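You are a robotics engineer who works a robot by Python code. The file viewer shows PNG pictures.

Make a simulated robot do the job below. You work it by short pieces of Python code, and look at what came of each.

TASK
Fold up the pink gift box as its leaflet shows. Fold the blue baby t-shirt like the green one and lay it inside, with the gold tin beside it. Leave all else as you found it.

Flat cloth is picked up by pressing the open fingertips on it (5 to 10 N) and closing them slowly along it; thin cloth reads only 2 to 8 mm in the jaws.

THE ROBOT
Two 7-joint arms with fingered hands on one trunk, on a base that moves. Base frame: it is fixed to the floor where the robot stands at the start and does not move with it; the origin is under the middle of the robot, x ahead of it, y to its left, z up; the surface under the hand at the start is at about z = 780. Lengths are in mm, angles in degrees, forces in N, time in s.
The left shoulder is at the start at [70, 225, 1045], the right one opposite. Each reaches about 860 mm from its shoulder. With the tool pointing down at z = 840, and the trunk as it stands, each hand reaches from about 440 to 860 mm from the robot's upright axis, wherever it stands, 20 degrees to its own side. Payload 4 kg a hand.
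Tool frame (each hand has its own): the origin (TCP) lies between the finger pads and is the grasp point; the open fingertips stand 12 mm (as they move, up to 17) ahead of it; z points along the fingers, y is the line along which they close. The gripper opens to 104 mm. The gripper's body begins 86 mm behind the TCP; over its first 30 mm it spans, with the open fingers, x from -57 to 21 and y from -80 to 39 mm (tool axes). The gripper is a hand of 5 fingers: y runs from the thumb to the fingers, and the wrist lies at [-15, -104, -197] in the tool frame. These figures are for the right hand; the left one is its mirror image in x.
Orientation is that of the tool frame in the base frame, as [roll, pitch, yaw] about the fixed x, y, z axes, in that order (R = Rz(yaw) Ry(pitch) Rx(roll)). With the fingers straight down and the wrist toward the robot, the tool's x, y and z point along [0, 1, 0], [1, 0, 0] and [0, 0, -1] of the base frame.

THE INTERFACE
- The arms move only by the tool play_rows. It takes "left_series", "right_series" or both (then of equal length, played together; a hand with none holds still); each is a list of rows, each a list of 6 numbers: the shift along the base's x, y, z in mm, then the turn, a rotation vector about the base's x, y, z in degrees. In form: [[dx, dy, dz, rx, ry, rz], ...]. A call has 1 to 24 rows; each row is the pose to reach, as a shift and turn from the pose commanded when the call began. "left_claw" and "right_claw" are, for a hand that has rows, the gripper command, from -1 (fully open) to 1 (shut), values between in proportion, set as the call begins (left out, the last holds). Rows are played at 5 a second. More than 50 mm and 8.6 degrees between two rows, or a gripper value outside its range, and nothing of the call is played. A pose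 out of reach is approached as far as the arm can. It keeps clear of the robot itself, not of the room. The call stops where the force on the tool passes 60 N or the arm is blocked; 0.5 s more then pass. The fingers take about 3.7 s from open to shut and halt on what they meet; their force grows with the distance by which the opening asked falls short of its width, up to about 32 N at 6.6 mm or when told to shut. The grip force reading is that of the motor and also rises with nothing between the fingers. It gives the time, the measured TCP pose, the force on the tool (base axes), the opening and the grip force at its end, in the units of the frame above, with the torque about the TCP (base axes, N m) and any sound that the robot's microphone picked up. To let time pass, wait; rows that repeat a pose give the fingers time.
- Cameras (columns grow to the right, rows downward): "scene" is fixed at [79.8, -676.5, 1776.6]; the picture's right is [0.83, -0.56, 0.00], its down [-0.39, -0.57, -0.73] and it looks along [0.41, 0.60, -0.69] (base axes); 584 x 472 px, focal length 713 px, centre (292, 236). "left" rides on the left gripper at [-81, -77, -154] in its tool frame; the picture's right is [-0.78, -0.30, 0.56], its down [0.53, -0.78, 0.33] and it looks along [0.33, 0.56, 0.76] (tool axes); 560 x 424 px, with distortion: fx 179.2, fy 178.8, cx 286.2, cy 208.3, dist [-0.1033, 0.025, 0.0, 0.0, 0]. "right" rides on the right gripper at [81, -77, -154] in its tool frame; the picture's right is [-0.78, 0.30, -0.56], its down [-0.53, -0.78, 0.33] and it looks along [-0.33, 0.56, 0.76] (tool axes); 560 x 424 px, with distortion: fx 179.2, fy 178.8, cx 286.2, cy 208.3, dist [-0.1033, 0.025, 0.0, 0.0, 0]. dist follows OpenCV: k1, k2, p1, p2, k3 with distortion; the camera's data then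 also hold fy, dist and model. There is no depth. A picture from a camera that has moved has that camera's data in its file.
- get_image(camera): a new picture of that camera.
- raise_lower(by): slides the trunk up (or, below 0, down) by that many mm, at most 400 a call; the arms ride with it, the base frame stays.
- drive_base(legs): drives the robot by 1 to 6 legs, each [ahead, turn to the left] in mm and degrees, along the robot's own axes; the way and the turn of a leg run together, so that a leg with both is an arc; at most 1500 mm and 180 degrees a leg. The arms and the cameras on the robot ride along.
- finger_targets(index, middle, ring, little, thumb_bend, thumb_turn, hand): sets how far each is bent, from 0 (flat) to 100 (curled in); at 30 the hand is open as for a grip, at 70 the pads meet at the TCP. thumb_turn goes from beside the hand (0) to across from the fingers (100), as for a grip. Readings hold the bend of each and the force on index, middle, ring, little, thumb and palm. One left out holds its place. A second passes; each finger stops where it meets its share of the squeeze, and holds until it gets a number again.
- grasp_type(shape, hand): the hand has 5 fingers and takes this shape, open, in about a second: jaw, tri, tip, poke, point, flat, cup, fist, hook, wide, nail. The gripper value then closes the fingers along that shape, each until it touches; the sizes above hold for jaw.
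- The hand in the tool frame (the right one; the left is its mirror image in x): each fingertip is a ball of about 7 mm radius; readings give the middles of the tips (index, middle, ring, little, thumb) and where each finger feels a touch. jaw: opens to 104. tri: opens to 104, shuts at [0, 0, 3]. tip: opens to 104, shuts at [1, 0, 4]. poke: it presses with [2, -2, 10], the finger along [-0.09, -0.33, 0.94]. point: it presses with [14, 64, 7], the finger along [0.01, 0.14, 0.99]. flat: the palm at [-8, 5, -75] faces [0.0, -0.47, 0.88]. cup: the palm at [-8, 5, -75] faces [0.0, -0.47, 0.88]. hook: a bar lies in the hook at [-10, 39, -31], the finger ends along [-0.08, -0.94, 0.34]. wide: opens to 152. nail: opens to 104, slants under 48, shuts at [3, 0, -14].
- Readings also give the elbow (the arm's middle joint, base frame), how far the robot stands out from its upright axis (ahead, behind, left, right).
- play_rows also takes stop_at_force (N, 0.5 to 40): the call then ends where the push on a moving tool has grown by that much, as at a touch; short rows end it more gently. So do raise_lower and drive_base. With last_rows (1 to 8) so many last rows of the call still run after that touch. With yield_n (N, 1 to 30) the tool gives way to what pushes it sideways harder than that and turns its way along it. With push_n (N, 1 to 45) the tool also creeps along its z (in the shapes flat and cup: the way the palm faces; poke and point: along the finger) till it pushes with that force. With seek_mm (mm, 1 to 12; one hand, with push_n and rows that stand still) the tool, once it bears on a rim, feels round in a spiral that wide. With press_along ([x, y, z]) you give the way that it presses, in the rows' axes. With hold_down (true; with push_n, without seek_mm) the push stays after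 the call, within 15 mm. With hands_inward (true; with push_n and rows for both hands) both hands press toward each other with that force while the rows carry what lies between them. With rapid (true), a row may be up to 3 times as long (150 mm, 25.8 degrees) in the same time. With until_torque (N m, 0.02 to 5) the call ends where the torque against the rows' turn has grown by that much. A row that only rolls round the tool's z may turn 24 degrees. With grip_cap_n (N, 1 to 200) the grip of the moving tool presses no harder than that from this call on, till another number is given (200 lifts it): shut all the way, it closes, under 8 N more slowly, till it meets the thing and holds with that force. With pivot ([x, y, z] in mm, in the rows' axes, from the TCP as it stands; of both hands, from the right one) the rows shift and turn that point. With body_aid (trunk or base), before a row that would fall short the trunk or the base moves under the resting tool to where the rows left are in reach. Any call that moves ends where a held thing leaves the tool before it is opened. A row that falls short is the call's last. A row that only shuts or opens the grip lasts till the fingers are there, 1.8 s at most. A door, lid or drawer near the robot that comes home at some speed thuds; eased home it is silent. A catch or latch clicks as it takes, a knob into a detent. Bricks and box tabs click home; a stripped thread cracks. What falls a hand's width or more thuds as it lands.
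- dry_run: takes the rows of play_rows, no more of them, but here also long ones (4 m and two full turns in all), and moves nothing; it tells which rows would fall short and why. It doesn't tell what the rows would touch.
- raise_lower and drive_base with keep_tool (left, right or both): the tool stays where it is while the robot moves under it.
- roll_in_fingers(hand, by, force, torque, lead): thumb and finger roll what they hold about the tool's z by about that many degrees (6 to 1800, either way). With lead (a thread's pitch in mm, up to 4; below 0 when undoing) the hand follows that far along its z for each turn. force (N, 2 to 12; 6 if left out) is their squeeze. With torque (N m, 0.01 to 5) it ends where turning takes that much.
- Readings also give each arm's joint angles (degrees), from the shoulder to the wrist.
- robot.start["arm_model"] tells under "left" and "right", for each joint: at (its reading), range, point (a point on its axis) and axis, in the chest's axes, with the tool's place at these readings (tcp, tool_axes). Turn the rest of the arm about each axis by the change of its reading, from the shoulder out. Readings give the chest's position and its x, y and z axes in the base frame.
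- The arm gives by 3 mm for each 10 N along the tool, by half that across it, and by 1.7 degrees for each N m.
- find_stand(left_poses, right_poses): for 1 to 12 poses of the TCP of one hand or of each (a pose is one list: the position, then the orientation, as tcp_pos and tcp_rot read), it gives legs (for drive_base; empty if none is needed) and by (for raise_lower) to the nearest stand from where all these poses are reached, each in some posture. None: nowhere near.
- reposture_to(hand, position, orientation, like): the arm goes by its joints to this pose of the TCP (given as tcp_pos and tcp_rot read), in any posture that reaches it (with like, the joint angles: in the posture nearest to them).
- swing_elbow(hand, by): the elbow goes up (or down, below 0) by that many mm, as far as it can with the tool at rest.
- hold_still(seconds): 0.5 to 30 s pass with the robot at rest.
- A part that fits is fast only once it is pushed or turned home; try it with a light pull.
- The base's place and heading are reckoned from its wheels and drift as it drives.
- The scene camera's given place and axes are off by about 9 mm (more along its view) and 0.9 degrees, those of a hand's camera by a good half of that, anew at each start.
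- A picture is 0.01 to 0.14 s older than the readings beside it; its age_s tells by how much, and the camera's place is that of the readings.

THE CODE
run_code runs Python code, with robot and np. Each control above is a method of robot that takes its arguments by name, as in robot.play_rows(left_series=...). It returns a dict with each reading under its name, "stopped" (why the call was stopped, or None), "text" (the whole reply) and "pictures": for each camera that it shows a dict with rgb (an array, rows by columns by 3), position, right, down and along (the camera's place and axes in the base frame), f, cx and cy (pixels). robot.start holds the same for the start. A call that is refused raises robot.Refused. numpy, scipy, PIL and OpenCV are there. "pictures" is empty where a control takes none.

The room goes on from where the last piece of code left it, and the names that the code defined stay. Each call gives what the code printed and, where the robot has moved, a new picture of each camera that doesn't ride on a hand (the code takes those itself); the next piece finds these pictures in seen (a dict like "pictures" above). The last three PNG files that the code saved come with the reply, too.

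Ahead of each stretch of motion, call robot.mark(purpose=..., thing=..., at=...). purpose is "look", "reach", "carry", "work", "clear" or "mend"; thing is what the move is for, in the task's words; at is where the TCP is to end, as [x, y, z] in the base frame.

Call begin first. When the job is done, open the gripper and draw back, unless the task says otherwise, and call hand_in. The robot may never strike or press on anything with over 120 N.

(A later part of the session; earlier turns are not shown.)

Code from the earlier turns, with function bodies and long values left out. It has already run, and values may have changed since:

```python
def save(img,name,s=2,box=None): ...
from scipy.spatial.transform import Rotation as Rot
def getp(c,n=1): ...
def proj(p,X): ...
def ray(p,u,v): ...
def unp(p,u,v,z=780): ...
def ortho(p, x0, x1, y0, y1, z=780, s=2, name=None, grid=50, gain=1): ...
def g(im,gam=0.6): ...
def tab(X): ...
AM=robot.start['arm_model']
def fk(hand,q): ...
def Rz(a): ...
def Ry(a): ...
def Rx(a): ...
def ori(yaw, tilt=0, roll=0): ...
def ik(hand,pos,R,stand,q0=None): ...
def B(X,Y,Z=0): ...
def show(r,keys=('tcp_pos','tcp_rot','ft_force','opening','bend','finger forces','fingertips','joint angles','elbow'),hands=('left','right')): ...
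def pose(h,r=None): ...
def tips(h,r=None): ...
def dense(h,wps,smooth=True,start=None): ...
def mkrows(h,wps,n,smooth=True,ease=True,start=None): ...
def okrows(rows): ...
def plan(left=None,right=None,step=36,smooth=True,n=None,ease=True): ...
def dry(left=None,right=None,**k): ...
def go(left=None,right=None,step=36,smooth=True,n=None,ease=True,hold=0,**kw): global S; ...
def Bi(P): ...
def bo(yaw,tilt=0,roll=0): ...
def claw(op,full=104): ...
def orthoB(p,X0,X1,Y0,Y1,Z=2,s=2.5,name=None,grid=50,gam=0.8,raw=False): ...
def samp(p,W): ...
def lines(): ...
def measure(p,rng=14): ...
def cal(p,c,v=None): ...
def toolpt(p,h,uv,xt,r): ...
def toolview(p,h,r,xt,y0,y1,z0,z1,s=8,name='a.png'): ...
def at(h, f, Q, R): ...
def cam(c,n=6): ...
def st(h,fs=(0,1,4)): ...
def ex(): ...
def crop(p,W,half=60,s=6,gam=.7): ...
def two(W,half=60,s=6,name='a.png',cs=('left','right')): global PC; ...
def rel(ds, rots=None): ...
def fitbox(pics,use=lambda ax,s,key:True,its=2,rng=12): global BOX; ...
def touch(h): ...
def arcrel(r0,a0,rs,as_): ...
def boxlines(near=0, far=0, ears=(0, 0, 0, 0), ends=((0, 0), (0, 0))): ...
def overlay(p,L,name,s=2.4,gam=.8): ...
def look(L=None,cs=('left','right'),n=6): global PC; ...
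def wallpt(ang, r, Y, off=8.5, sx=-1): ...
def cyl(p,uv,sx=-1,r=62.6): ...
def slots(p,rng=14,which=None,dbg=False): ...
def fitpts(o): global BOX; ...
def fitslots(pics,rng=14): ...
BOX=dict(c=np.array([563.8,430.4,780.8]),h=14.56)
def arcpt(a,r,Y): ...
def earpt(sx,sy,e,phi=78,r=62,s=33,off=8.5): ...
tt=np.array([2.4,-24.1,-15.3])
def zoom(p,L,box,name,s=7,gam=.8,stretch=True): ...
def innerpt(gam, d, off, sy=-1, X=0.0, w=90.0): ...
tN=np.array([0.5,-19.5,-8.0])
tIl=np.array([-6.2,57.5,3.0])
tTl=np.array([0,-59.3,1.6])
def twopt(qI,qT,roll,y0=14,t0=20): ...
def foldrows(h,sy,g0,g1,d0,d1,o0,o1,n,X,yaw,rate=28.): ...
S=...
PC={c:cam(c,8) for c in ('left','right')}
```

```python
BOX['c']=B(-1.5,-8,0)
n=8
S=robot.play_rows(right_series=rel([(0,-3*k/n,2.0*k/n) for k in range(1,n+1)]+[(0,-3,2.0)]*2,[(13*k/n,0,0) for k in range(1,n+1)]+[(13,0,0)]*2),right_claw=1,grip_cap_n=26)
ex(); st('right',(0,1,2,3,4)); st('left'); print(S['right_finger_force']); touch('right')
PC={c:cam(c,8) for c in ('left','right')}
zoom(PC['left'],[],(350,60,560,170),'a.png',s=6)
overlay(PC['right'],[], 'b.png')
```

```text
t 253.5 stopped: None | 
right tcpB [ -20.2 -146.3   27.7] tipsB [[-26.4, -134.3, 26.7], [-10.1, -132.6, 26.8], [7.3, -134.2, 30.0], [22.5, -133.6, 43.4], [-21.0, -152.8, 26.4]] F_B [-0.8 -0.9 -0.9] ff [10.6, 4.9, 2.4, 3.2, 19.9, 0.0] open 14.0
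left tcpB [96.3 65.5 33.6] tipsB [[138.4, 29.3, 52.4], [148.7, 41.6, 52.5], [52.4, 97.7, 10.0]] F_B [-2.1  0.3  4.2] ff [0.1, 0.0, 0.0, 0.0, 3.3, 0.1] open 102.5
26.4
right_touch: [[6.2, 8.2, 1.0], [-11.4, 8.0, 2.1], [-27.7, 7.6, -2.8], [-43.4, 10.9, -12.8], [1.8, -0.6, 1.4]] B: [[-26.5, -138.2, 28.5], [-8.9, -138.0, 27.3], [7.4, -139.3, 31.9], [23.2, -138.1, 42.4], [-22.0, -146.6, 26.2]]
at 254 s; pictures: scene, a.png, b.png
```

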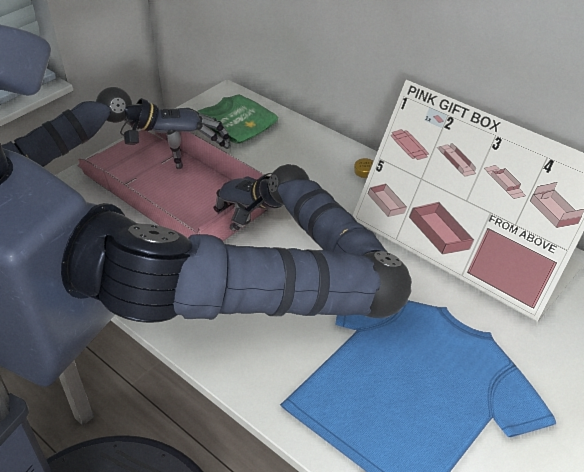

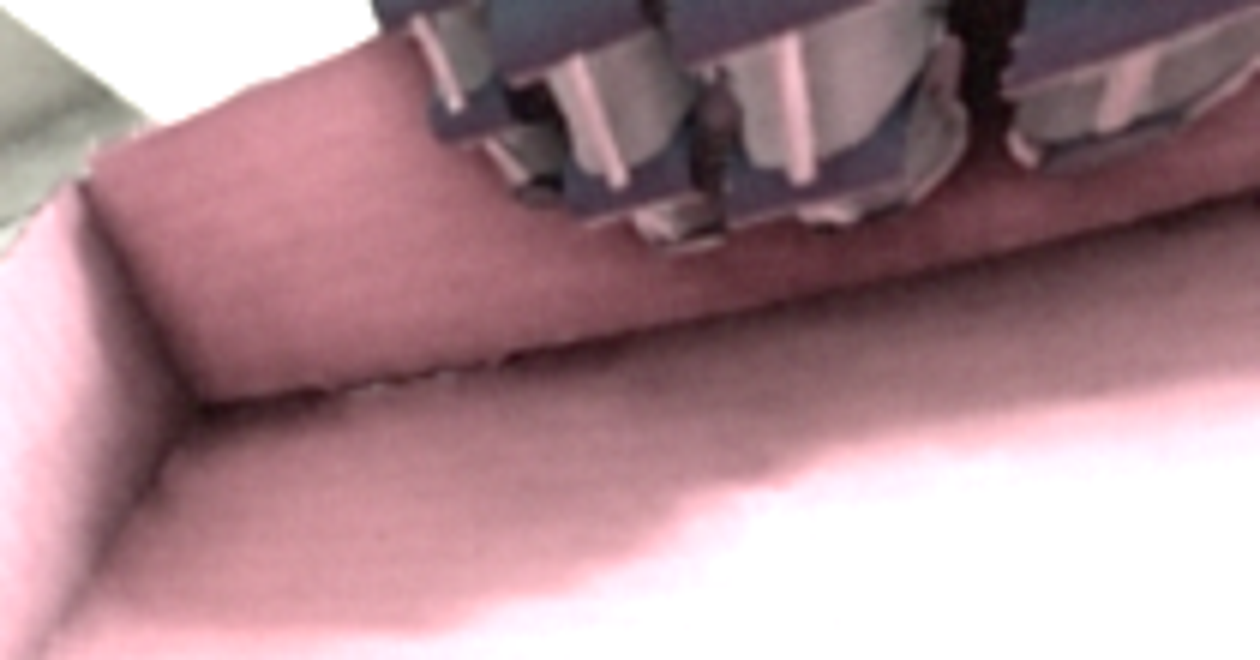

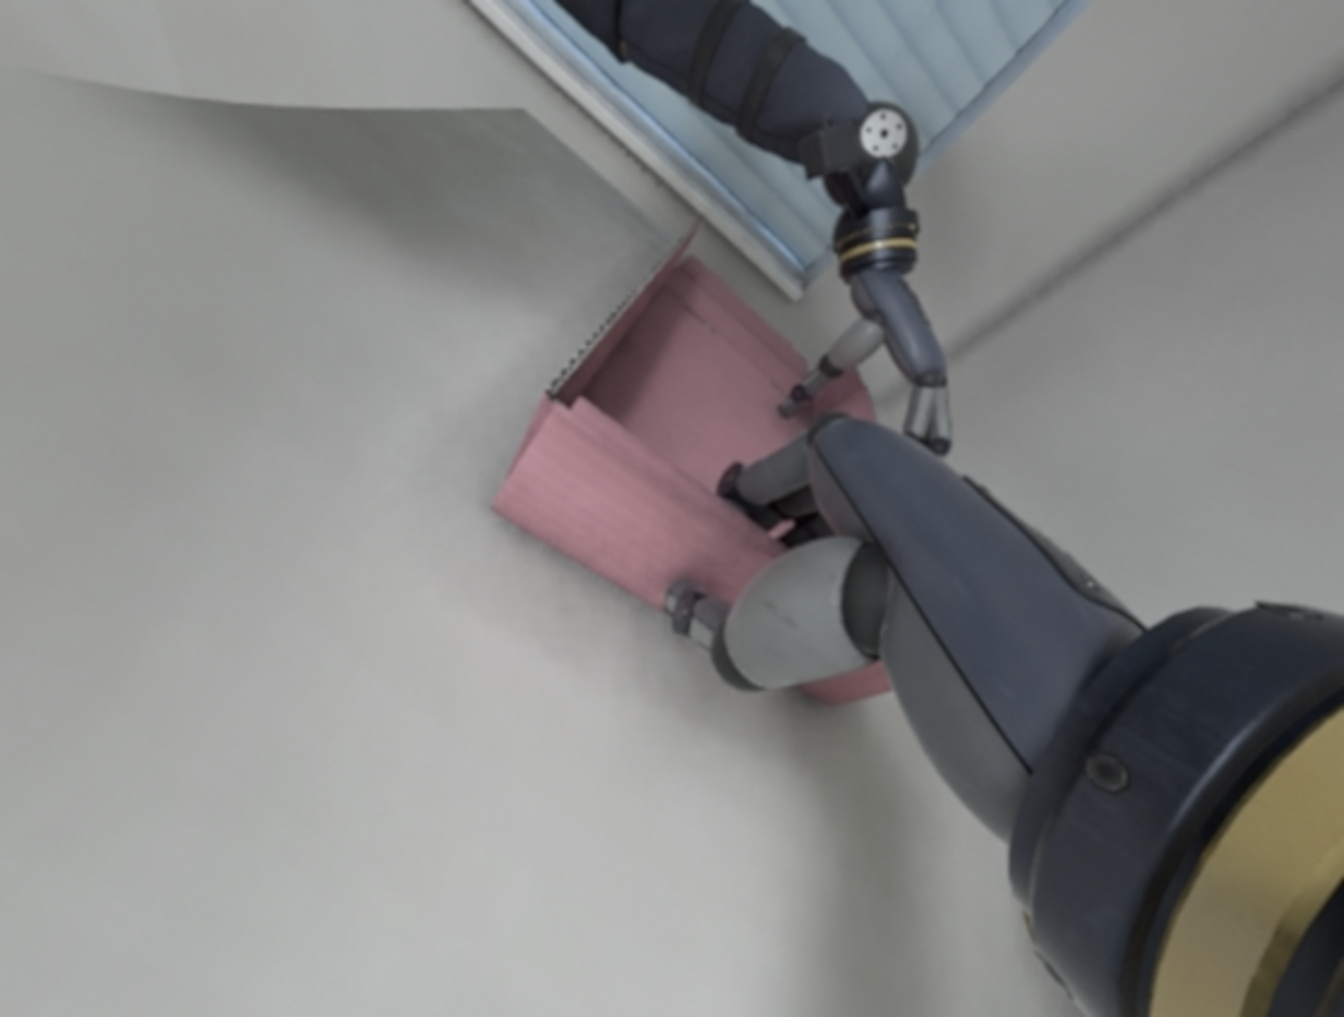

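```python
n=7
S=robot.play_rows(right_series=rel([(0,0.5*k/n,-4.0*k/n) for k in range(1,n+1)]+[(0,.5,-4.0)]*2,[(-13*k/n,0,0) for k in range(1,n+1)]+[(-13,0,0)]*2),right_claw=1,grip_cap_n=26)
ex(); st('right',(0,1,2,3,4)); st('left'); print(S['right_finger_force']); touch('right')
PC={c:cam(c,8) for c in ('left','right')}
zoom(PC['left'],[],(350,60,560,170),'a.png',s=6)
overlay(PC['right'],[], 'b.png')
```

```text
t 255.4 stopped: None | 
right tcpB [ -19.5 -145.6   27. ] tipsB [[-24.0, -134.2, 23.9], [-10.0, -133.4, 24.0], [7.2, -133.1, 26.8], [22.6, -132.8, 39.8], [-20.5, -152.9, 26.6]] F_B [ 0.4 -0.3  3.8] ff [11.6, 5.8, 2.0, 0.4, 19.7, 0.1] open 11.0
left tcpB [95.8 65.3 33.3] tipsB [[137.8, 29.0, 52.1], [148.1, 41.3, 52.2], [52.0, 97.6, 9.7]] F_B [-2.2  0.6  2.9] ff [0.1, 0.0, 0.0, 0.1, 2.6, 0.0] open 102.5
26.2
right_touch: [[4.9, 7.5, 3.1], [-10.1, 6.8, 3.0], [-26.7, 6.8, -1.2], [-42.0, 6.7, -12.9], [1.2, -2.3, 0.7]] B: [[-24.5, -138.1, 23.9], [-9.5, -138.7, 23.9], [7.1, -138.6, 28.0], [22.5, -138.5, 39.7], [-20.7, -147.9, 26.3]]
at 255 s; pictures: scene, a.png, b.png
```

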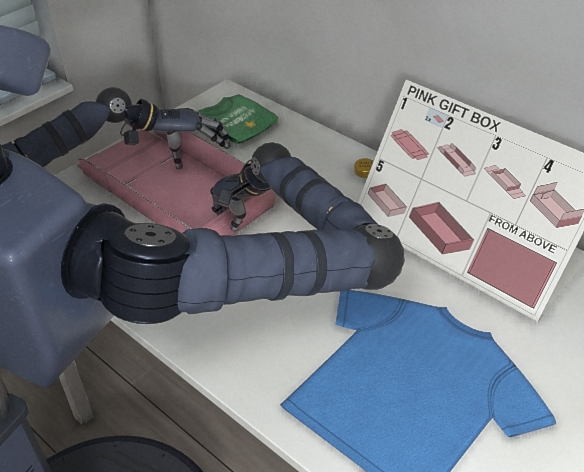

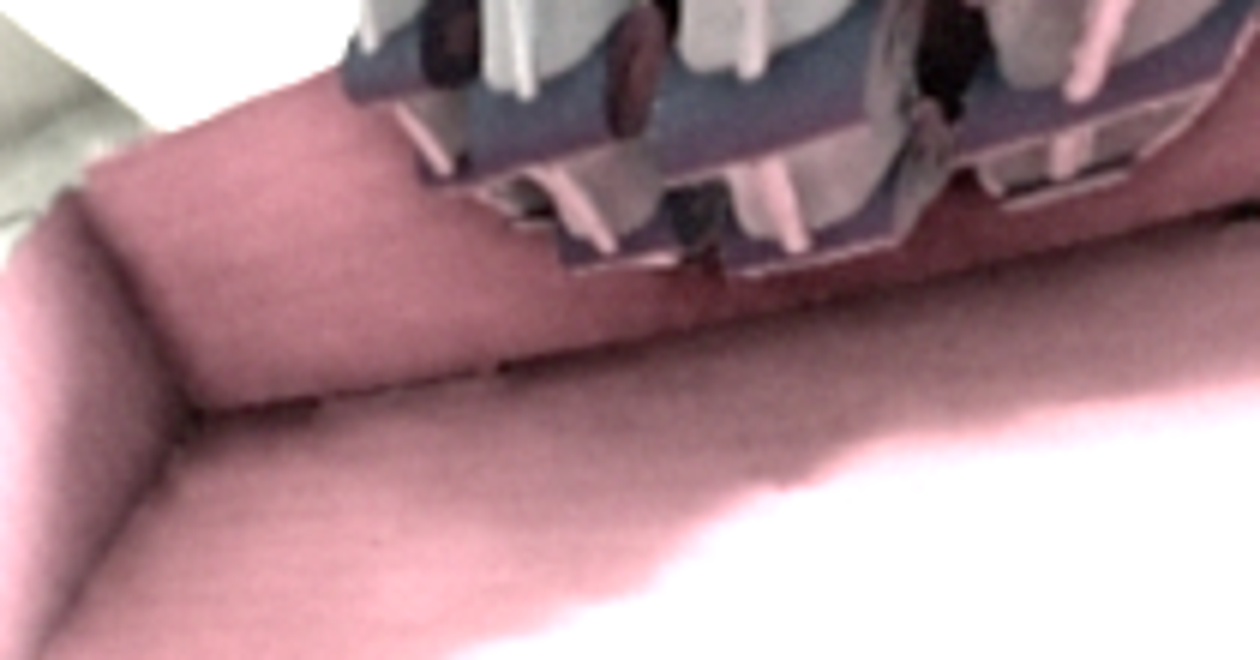

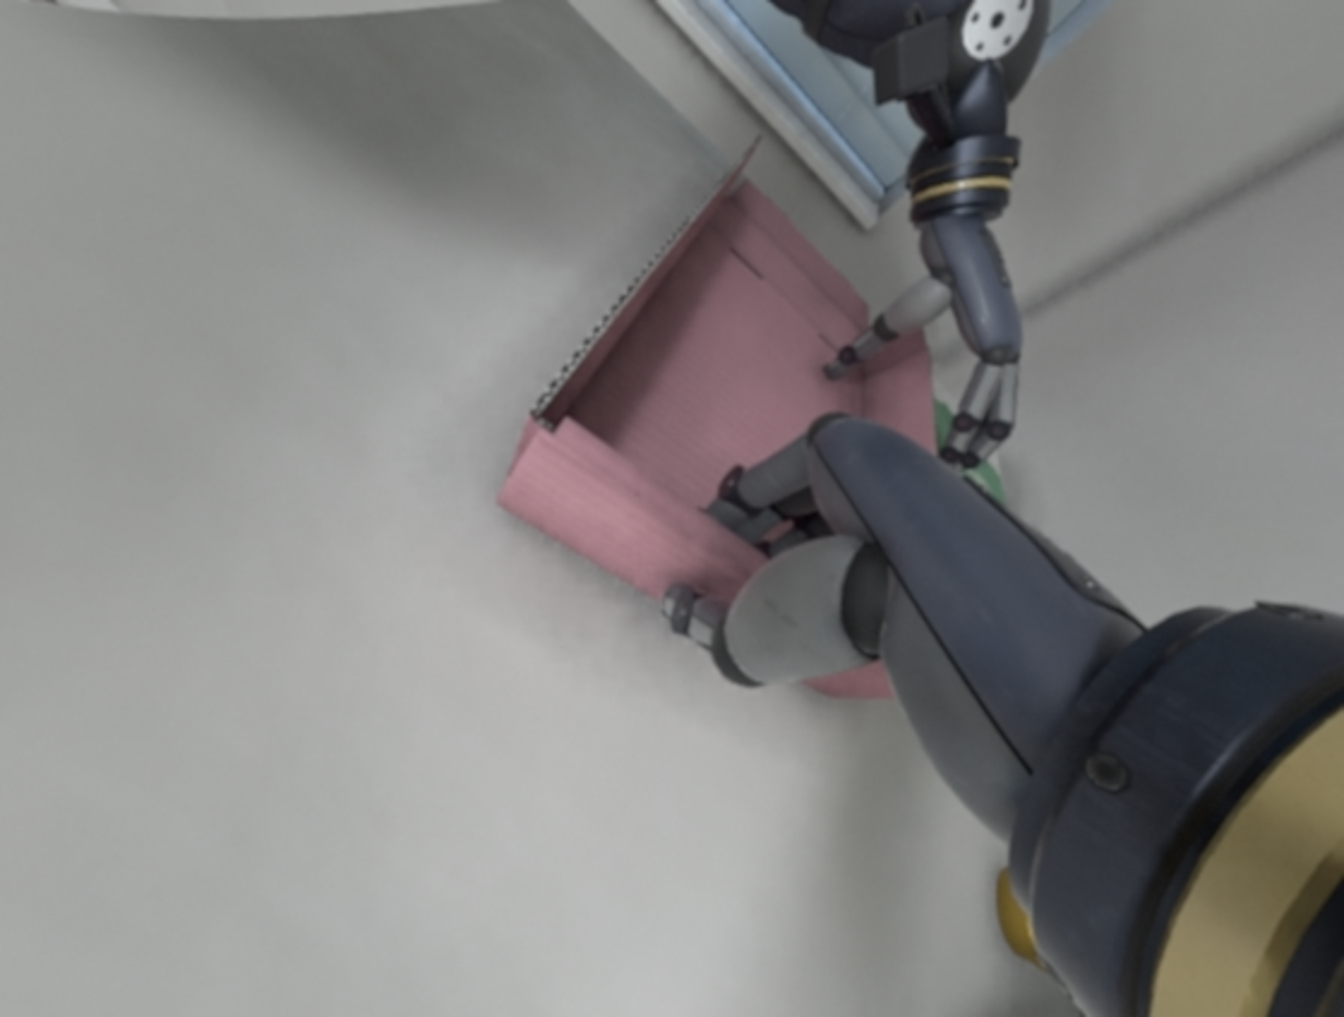

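```python
print(S['text'])
print([slots(PC[c],14) for c in PC])
zoom(PC['left'],boxlines(88,88,(0,90,0,90),((0,0),(90,180))),(350,70,470,150),'a.png',s=11)
zoom(PC['right'],boxlines(88,88,(0,90,0,90),((0,0),(90,180))),(195,150,315,260),'b.png',s=9,stretch=False)
zoom(PC['left'],[],(370,100,560,150),'c.png',s=8)
```

```text
time_s: 255.4
left_tcp_pos: [638.1, 505.1, 814.1]
left_tcp_rot: [158.5, -0.3, 68.3]
left_ft_force: [-2.3, 0.1, 2.9]
left_mean force: [-2.23, 0.11, 3.37]
left_wrist_torque: [0.05, -0.17, 0.36]
left_opening: 102.5
left_finger_force: 1.2
left_shape: fingers
left_bend: [30.0, 30.0, 30.0, 30.0, 33.0, 98.0]
left_finger forces: [0.1, 0.0, 0.0, 0.1, 2.6, 0.0]
left_fingertips: [[-5.3, 58.3, 2.7], [10.7, 59.5, 3.2], [28.1, 60.1, 0.7], [43.0, 57.0, -19.0], [1.0, -59.3, 2.0]]
left_touch: [-, -, -, -, [-1.6, -67.3, 7.1]]
left_joint angles: [40.1, 27.0, -35.6, 79.4, 69.7, -48.3, -32.6]
left_elbow: [180.0, 555.0, 914.0]
right_tcp_pos: [575.3, 273.1, 807.8]
right_tcp_rot: [-179.5, -0.2, -166.1]
right_ft_force: [0.5, -0.2, 3.8]
right_mean force: [0.55, -0.2, 3.39]
right_wrist_torque: [-0.03, 0.13, 0.02]
right_opening: 11.0
right_finger_force: 26.2
right_shape: jaw
right_bend: [68.0, 68.0, 67.0, 68.0, 67.0, 100.0]
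right_finger forces: [11.6, 5.8, 2.0, 0.4, 19.7, 0.1]
right_fingertips: [[4.4, 11.4, 3.0], [-9.6, 12.1, 2.9], [-26.8, 12.3, 0.0], [-42.2, 12.4, -13.1], [1.0, -7.3, 0.5]]
right_touch: [[4.9, 7.5, 3.1], [-10.1, 6.8, 3.0], [-26.7, 6.8, -1.2], [-42.0, 6.7, -12.9], [1.2, -2.3, 0.7]]
right_joint angles: [68.6, 42.2, -84.5, 102.4, 84.8, -49.8, -20.3]
right_elbow: [588.0, -130.0, 1040.0]
right joints allow a turn about the tool's z of: [170.0, -160.0]
trunk travel left (down, up): [-628.0, 312.0]
robot x, y, heading: [111.3, 104.9, 28.5]
stands out: [730.0, 270.0, 440.0, 500.0]
chest position: [109.3, 103.1, 1132.7]
chest axes: [[0.8809, 0.4734, 0.0007], [-0.4734, 0.8809, 0.0001], [-0.0006, -0.0004, 1.0]]
[[(53.5, 142.3, np.float64(54.5), np.float64(144.3136571544601), np.float64(0.005204470163144633))], []]
at 255 s; pictures: a.png, b.png, c.png
```

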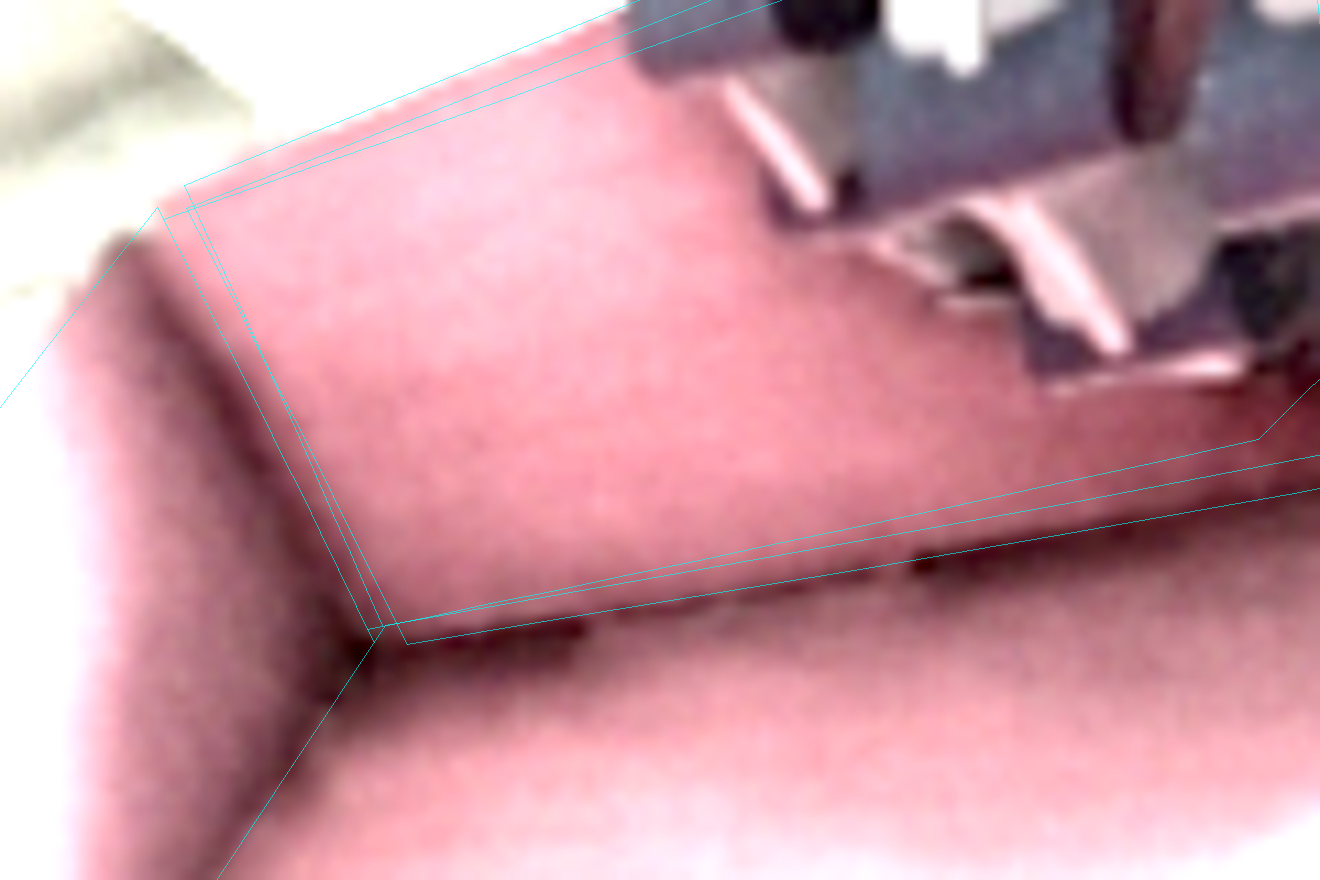

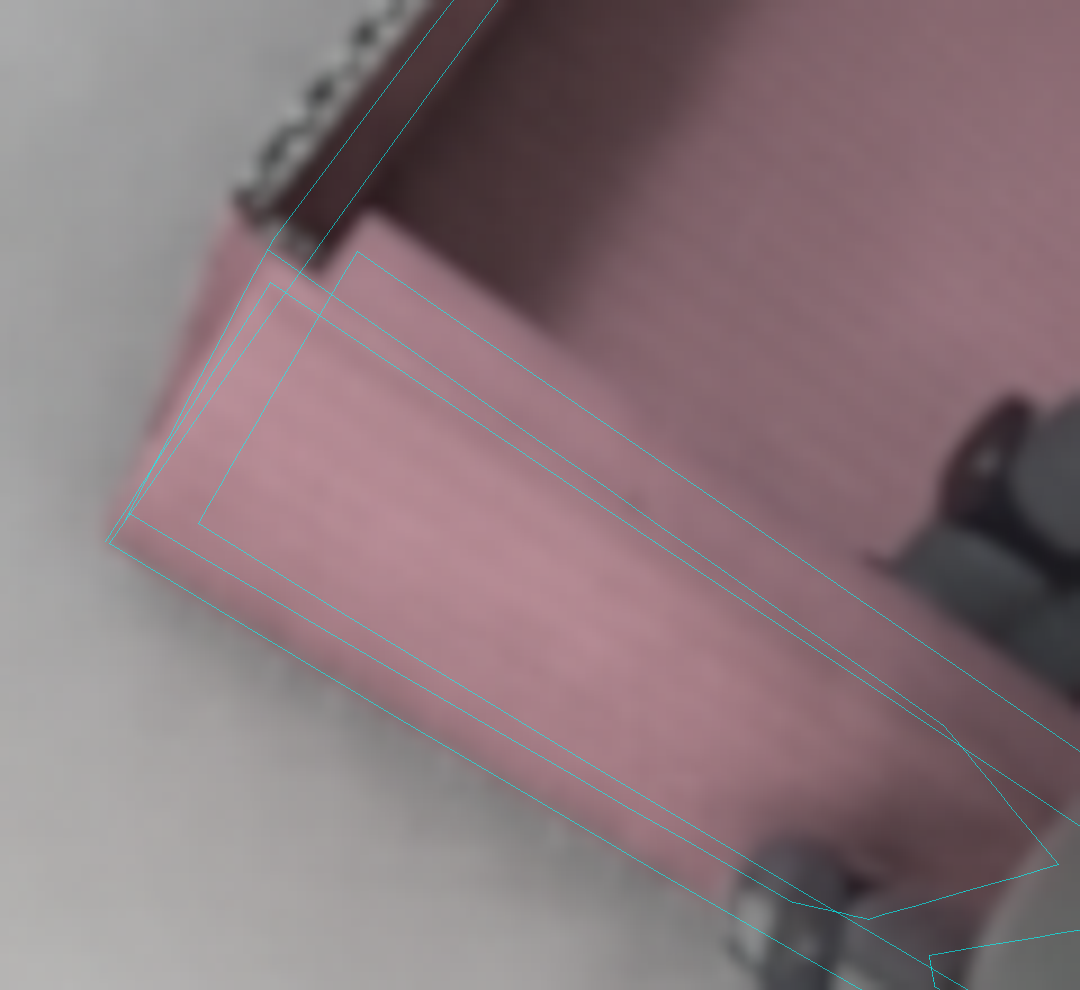

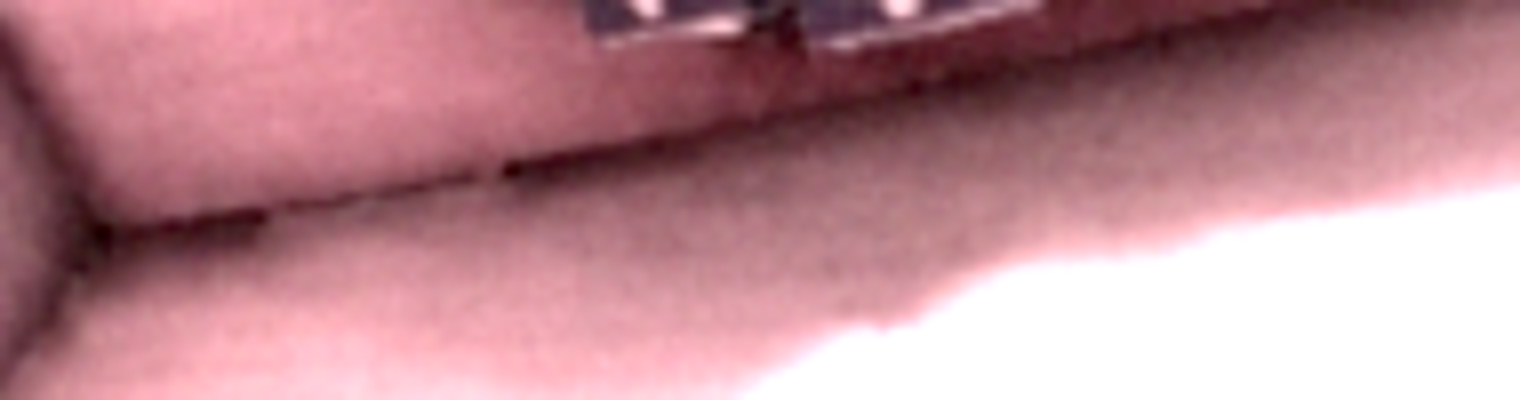

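```python
BOX['c']=B(1,2,0)
n=6
S=robot.play_rows(right_series=rel([(0,0,-4.0*k/n) for k in range(1,n+1)]+[(0,0,-4.0)]*2,[(-11*k/n,0,0) for k in range(1,n+1)]+[(-11,0,0)]*2),right_claw=1,grip_cap_n=30)
ex(); st('right',(0,1,2,3,4)); st('left'); print(S['right_finger_force']); touch('right')
PC={c:cam(c,8) for c in ('left','right')}
zoom(PC['left'],[],(350,60,560,170),'a.png',s=6)
zoom(PC['left'],[],(370,100,560,150),'c.png',s=8)
overlay(PC['right'],[], 'b.png')
```

```text
t 257.1 stopped: None | 
right tcpB [ -20.5 -145.4   27. ] tipsB [[-29.8, -136.7, 21.8], [-8.9, -136.1, 22.5], [6.4, -135.9, 26.5], [21.8, -131.6, 37.6], [-21.7, -154.7, 27.1]] F_B [-0.1 -0.1 11.3] ff [17.7, 7.6, 2.1, 0.0, 25.9, 0.0] open 8.2
left tcpB [94.4 63.4 33.3] tipsB [[136.4, 27.1, 52.2], [146.7, 39.4, 52.3], [50.6, 95.7, 9.6]] F_B [-1.9  0.7  3. ] ff [0.1, 0.1, 0.1, 0.0, 2.7, 0.0] open 102.0
30.1
right_touch: [[8.7, 5.6, 3.8], [-10.9, 6.6, 3.0], [-27.0, 5.1, -0.5], -, [1.4, -2.8, 0.7]] B: [[-29.2, -140.6, 22.2], [-9.6, -139.5, 22.8], [6.5, -140.4, 26.5], [-21.9, -148.3, 26.8]]
at 257 s; pictures: scene, a.png, c.png, b.png
```

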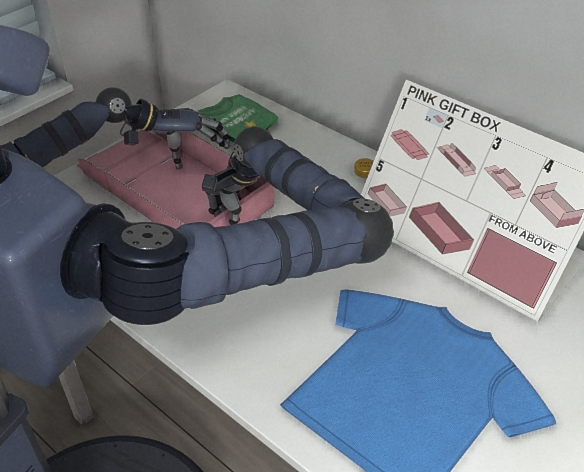

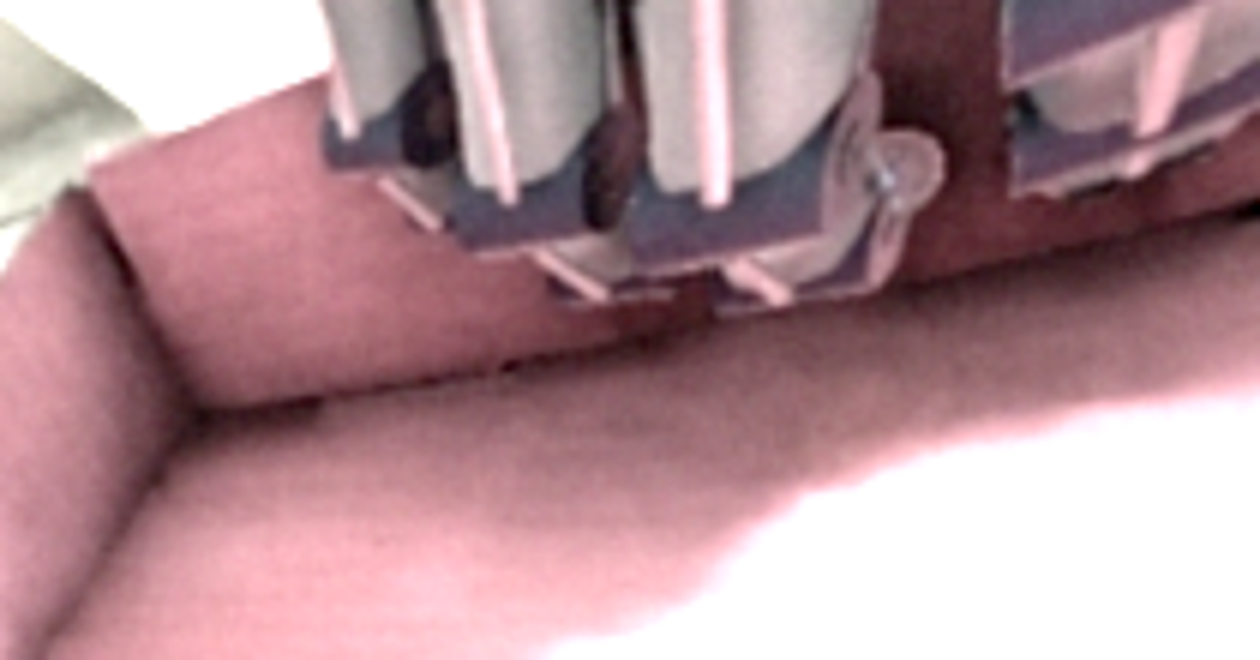

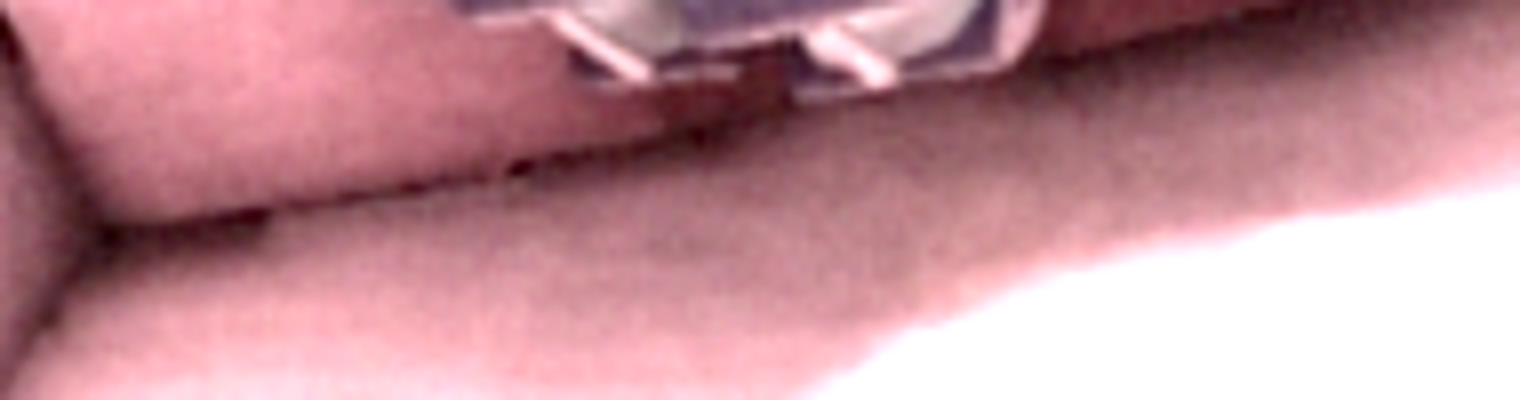

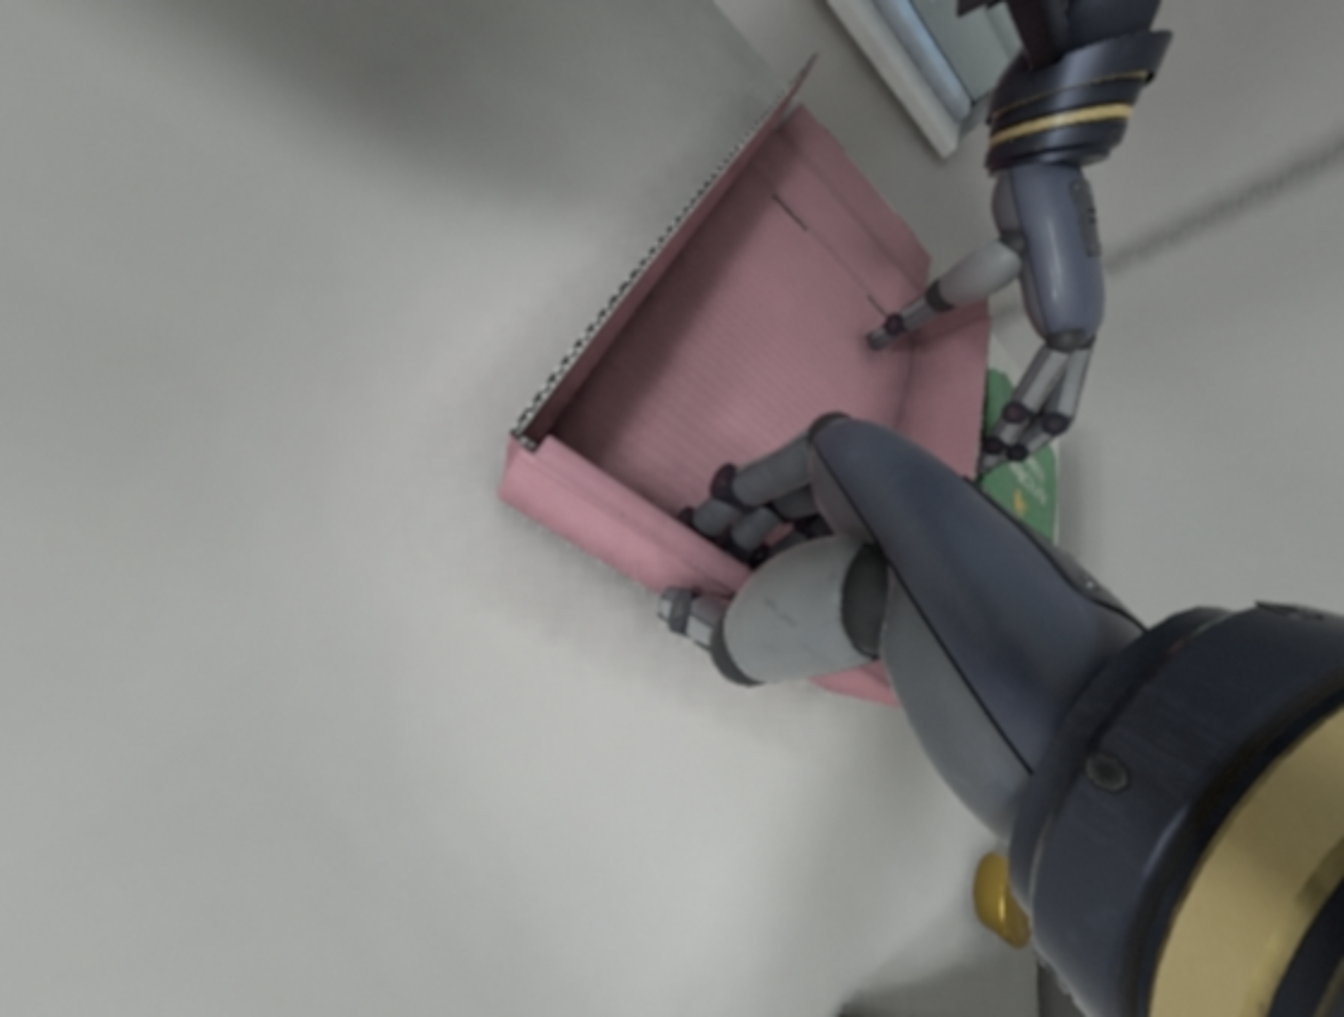

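```python
S=robot.play_rows(right_series=rel([(0,0,-.5),(0,0,-1),(0,0,-1.5),(0,0,-2),(0,0,-2),(0,0,-2)]),right_claw=1,grip_cap_n=6)
ex(); st('right',(0,1,2,3,4)); st('left'); print(S['right_finger_force']); touch('right')
PC={c:cam(c,8) for c in ('left','right')}
zoom(PC['left'],[],(350,60,560,170),'a.png',s=6)
zoom(PC['left'],[],(370,100,560,150),'c.png',s=8)
```

```text
t 258.8 stopped: None | heard: click, click
right tcpB [ -21.  -145.6   22.2] tipsB [[-26.1, -135.7, 16.8], [-10.3, -134.6, 16.4], [5.8, -133.5, 19.6], [22.3, -132.0, 31.1], [-22.6, -156.1, 22.7]] F_B [-1.  -0.1  5.9] ff [4.3, 1.4, 0.3, 0.0, 4.2, 0.0] open 11.8
left tcpB [94.5 63.4 33.3] tipsB [[136.6, 27.2, 52.1], [146.9, 39.5, 52.2], [50.6, 95.6, 9.7]] F_B [-2.2  0.5  3.1] ff [0.1, 0.0, 0.0, 0.0, 3.0, 0.0] open 102.0
6.0
right_touch: [[4.1, 6.7, 4.6], [-9.7, 5.7, 4.1], -, -, [0.2, -3.8, 1.1]] B: [[-25.1, -140.0, 16.4], [-11.3, -140.9, 17.0], [-21.2, -149.6, 21.9]]
at 259 s; pictures: scene, a.png, c.png
```

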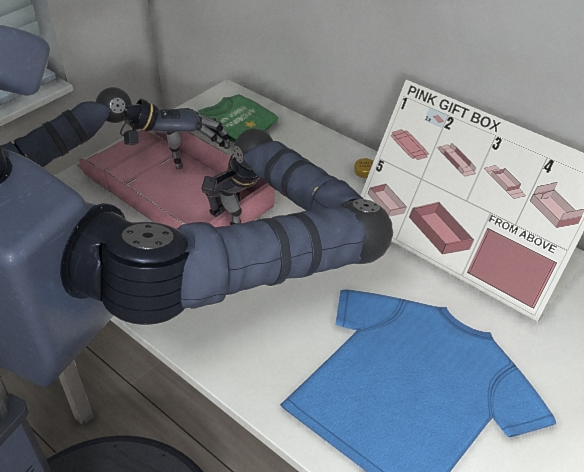

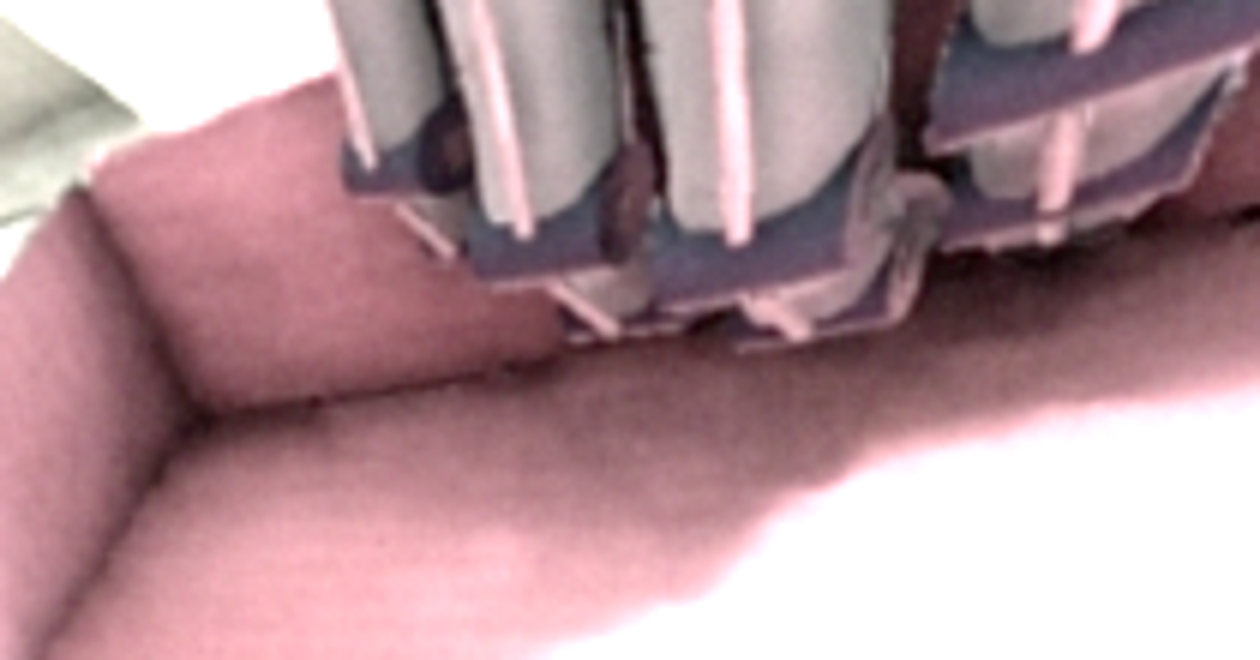

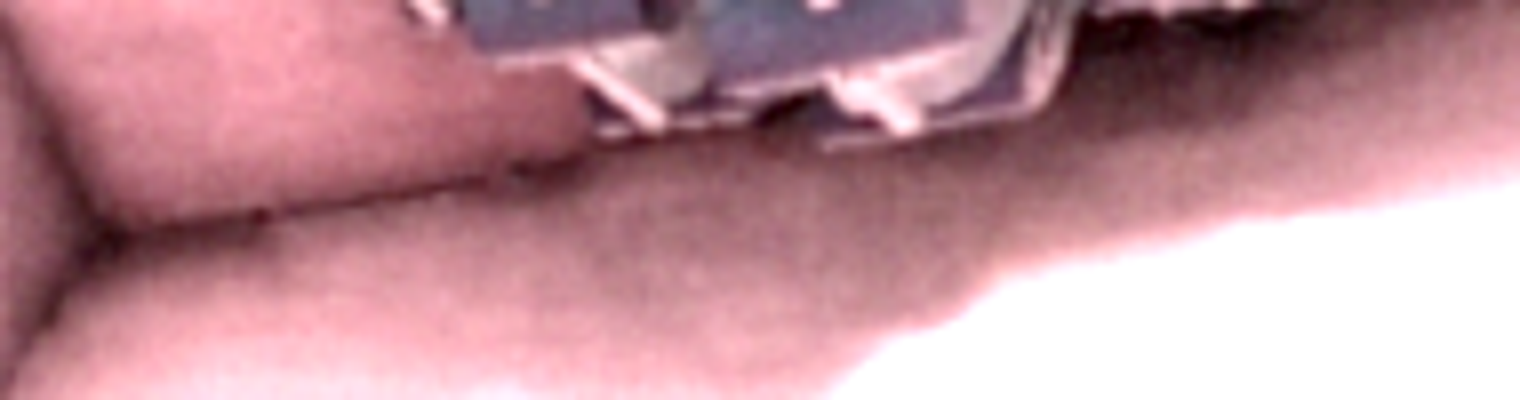

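```python
stand=(111.3,104.9,28.5,1132.7)
ttl=tt*[-1,1,1]; tNl=tN*[-1,1,1]
def trial(dX,dY,psi,verbose=False):
    old=dict(BOX); BOX['c']=B(dX,dY,0); BOX['h']=old['h']+psi
    keys=[('earN',at('left',tTl,earpt(-1,1,10),bo(-5))),('earN2',at('left',tTl,earpt(-1,1,128),bo(-5))),('earF',at('left',tIl,earpt(1,1,10),bo(-5))),('earF2',at('left',tIl,earpt(1,1,128),bo(-5))),
          ('scoop',at('left',ttl,(-20,291,12),bo(-93,-6))),('arc45',at('left',ttl,(-20,236,88),bo(-93,-6))),('arc90',at('left',ttl,(-20,148,126),bo(-93,-6))),
          ('pinch',(B(-20,146,27),bo(-90))),('pinch+',(B(-20,146,27),bo(-90,13))),('pinch-',(B(-20,146,27),bo(-90,-8)))]
    q=np.array(S['left_joint angles']); out=[]; lo,hi=np.array(AM['left']['range']).T
    for nm,(p,R) in keys:
        e,q,pts=ik('left',p,R,stand,q); out.append((nm,round(e,1),round(min((q-lo).min(),(hi-q).min())),round(np.linalg.norm(pts[5]-pts[1]))))
        if verbose: print(nm,e.round(1),q.round(),tab(pts[3]).round(),Bi(pts[3]).round())
    BOX.update(old); return out
for a in [(0,0,0),(0,-100,0),(-60,-120,0),(-60,-100,15),(-70,-140,15),(-70,-120,25)]:
    print(a,trial(*a))
```

```text
(0, 0, 0) [('earN', np.float64(0.0), 38, 419), ('earN2', np.float64(0.0), 36, 429), ('earF', np.float64(0.0), 45, 509), ('earF2', np.float64(0.0), 37, 428), ('scoop', np.float64(0.0), 12, 613), ('arc45', np.float64(0.0), 4, 572), ('arc90', np.float64(0.0), 3, 533), ('pinch', np.float64(0.0), 11, 557), ('pinch+', np.float64(0.0), 9, 582), ('pinch-', np.float64(0.0), 11, 544)]
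(0, -100, 0) [('earN', np.float64(0.0), 30, 383), ('earN2', np.float64(0.0), 30, 417), ('earF', np.float64(0.0), 41, 476), ('earF2', np.float64(0.0), 31, 412), ('scoop', np.float64(0.0), 13, 568), ('arc45', np.float64(0.0), 7, 533), ('arc90', np.float64(0.0), 6, 509), ('pinch', np.float64(0.0), 14, 526), ('pinch+', np.float64(0.0), 15, 544), ('pinch-', np.float64(0.0), 13, 518)]
(-60, -120, 0) [('earN', np.float64(0.0), 17, 324), ('earN2', np.float64(0.0), 25, 360), ('earF', np.float64(0.0), 38, 416), ('earF2', np.float64(0.0), 24, 354), ('scoop', np.float64(0.0), 16, 507), ('arc45', np.float64(0.0), 10, 471), ('arc90', np.float64(0.0), 9, 447), ('pinch', np.float64(0.0), 18, 465), ('pinch+', np.float64(0.0), 20, 484), ('pinch-', np.float64(0.0), 15, 457)]
(-60, -100, 15) [('earN', np.float64(0.0), 7, 271), ('earN2', np.float64(0.0), 15, 331), ('earF', np.float64(0.0), 25, 359), ('earF2', np.float64(0.0), 16, 322), ('scoop', np.float64(0.0), 19, 434), ('arc45', np.float64(0.0), 12, 403), ('arc90', np.float64(0.0), 9, 396), ('pinch', np.float64(0.0), 21, 408), ('pinch+', np.float64(0.0), 26, 421), ('pinch-', np.float64(0.0), 16, 405)]
(-70, -140, 15) [('earN', np.float64(0.0), 4, 258), ('earN2', np.float64(0.0), 12, 328), ('earF', np.float64(0.0), 21, 342), ('earF2', np.float64(0.0), 13, 317), ('scoop', np.float64(0.0), 29, 409), ('arc45', np.float64(0.0), 21, 381), ('arc90', np.float64(0.0), 17, 381), ('pinch', np.float64(0.0), 30, 390), ('pinch+', np.float64(0.0), 34, 399), ('pinch-', np.float64(0.0), 23, 389)]
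(-70, -120, 25) [('earN', np.float64(15.8), 3, 252), ('earN2', np.float64(0.0), 16, 315), ('earF', np.float64(0.0), 14, 308), ('earF2', np.float64(0.0), 13, 301), ('scoop', np.float64(0.0), 25, 361), ('arc45', np.float64(0.0), 20, 337), ('arc90', np.float64(0.0), 23, 348), ('pinch', np.float64(0.0), 24, 353), ('pinch+', np.float64(0.0), 25, 359), ('pinch-', np.float64(0.0), 24, 356)]
at 259 s; pictures: none, as the robot has not moved
```

```python
for a in [(-20,-130,8),(-30,-130,12)]:
    print(a); trial(*a,verbose=True)
print(S['right_joint angles'],AM['right']['range'])
print(Bi(np.array([668,30,780])),Bi(np.array([607,-30,780])),Bi(np.array([812,175,780])),Bi(np.array([935,285,780])))
```

```text
(-20, -130, 8)
earN 0.0 [ 26.  38. -39. 126.  26. -86.  40.] [225. 531. 900.] [-348.  437.  119.]
earN2 0.0 [ 38.  22. -50. 114.  19. -92.  44.] [315. 464. 894.] [-267.  360.  114.]
earF 0.0 [ 38.  33. -41. 106.  31. -80.  33.] [284. 519. 917.] [-291.  418.  136.]
earF2 0.0 [ 37.  24. -48. 116.  21. -92.  43.] [304. 475. 895.] [-276.  372.  114.]
scoop 0.0 [ 40.  37. -37.  86.  80. -91. -70.] [278. 539. 936.] [-294.  439.  155.]
arc45 0.0 [ 47.  33. -38.  94.  81. -97. -56.] [313. 529. 950.] [-261.  424.  169.]
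arc90 0.0 [ 52.  23. -42.  96.  78. -98. -44.] [361. 487. 955.] [-219.  377.  174.]
pinch 0.0 [ 41.  28. -39.  94.  77. -88. -54.] [311. 498. 917.] [-266.  394.  137.]
pinch+ 0.0 [ 35.  28. -32.  90.  87. -84. -63.] [289. 497. 901.] [-288.  396.  121.]
pinch- 0.0 [ 43.  26. -43.  95.  71. -92. -49.] [326. 490. 923.] [-252.  384.  142.]
(-30, -130, 12)
earN 0.0 [ 28.  42. -45. 131.  23. -88.  50.] [220. 546. 914.] [-308.  474.  133.]
earN2 0.0 [ 38.  23. -53. 117.  18. -95.  51.] [312. 471. 897.] [-233.  382.  116.]
earF 0.0 [ 37.  37. -43. 112.  29. -82.  41.] [268. 533. 922.] [-263.  452.  142.]
earF2 0.0 [ 37.  26. -51. 119.  19. -95.  50.] [301. 482. 898.] [-241.  396.  117.]
scoop 0.0 [ 35.  42. -36.  95.  80. -88. -64.] [248. 553. 934.] [-280.  476.  153.]
arc45 0.0 [ 43.  37. -37. 101.  81. -94. -50.] [290. 541. 946.] [-241.  456.  165.]
arc90 0.0 [ 50.  26. -42. 102.  78. -96. -38.] [347. 498. 950.] [-193.  402.  169.]
pinch 0.0 [ 38.  31. -39. 100.  76. -85. -47.] [291. 509. 913.] [-245.  425.  133.]
pinch+ 0.0 [ 31.  32. -32.  98.  86. -80. -57.] [264. 509. 897.] [-272.  429.  116.]
pinch- 0.0 [ 41.  28. -42. 101.  70. -90. -43.] [309. 500. 918.] [-230.  412.  137.]
[73.7, 36.0, -89.0, 99.4, 81.3, -58.7, -12.9] [[-66.0, 170.0], [-23.0, 147.0], [-147.0, 147.0], [2.0, 144.0], [-164.0, 164.0], [-115.0, 115.0], [-172.0, 172.0]]
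[  12.70932042 -405.62648093   -0.8       ] [ -60.63529048 -449.68970882   -0.8       ] [ 186.63695534 -298.34098419   -0.8       ] [ 331.95882533 -220.17095091   -0.8       ]
at 259 s; pictures: none, as the robot has not moved
```

```python
pr,Rr=pose('right'); qB=Bi(pr); pl,Rl=pose('left')
old=dict(BOX); BOX['c']=B(-20,-130,0); BOX['h']=old['h']+8
tgtR=(B(*qB)+[0,0,0.8],Rz(8)@Rr)
tgtL=at('left',tIl,earpt(1,1,-10,phi=87,r=60),bo(-5))
print(Bi(tgtL[0]),tgtL[0],tgtR[0])
n=14; L=[];Rw=[]
for k in range(1,n+1):
    f=max(0,(k-2)/(n-2)); f=f*f*(3-2*f); up=min(1,k/3)
    dl=(tgtL[0]-pl)*f; dl[2]=(tgtL[0][2]-pl[2])*f+14*up*(1-f)
    L.append(np.r_[dl,f*np.degrees(Rot.from_matrix(tgtL[1]@Rl.T).as_rotvec())])
    d=(tgtR[0]-pr)*f; d[2]=1.5*up
    Rw.append(np.r_[d,0,0,8*f])
L=np.round(L,2).tolist(); Rw=np.round(Rw,2).tolist()
print(robot.dry_run(left_series=L,right_series=Rw)['text'][:500])
robot.mark(purpose='carry',thing='pink gift box',at=tgtR[0].tolist())
S=robot.play_rows(left_series=L,right_series=Rw,right_claw=1,left_claw=-1,grip_cap_n=10)
ex(); st('right'); st('left')
PC={c:cam(c,6) for c in ('left','right')}
print([slots(PC[c],14) for c in PC])
for c,nm in zip(PC,('a.png','b.png')): overlay(PC[c],boxlines(87,87,(0,90,0,90),((0,0),(90,180))),nm)
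```

```text
[ 65.35026287 213.80031801  35.97139477] [554.04000111 513.18935544 816.77139477] [605.62515568 147.15514236 803.8       ]
every row is in reach
left fingertips at the last pose, as now bent (base frame): [[612.0, 524.0, 812.0], [608.0, 541.0, 811.0], [604.0, 557.0, 815.0], [597.0, 571.0, 834.0], [498.0, 498.0, 813.0]]
right fingertips at the last pose, as now bent (base frame): [[597.0, 153.0, 796.0], [611.0, 159.0, 795.0], [627.0, 166.0, 798.0], [641.0, 174.0, 810.0], [609.0, 135.0, 801.0]]
  t 262.1 stopped: None | 
right tcpB [ -21.3 -146.3   22.1] tipsB [[-27.8, -134.9, 17.6], [-10.6, -134.6, 17.4], [-22.1, -155.7, 21.6]] F_B [0.  0.3 3.4] ff [5.4, 2.0, 1.1, 0.2, 7.2, 0.0] open 10.0
left tcpB [ 66.2 213.7  34.5] tipsB [[124.2, 202.1, 31.7], [126.5, 219.0, 31.7], [7.2, 219.0, 32.2]] F_B [1.2 1.6 0.1] ff [0.3, 0.1, 0.0, 0.0, 0.0, 0.0] open 103.2
[[(53.5, 142.3, np.float64(54.75), np.float64(141.82930104012712), np.float64(0.005123967042789226))], []]
at 262 s; pictures: scene, a.png, b.png
```

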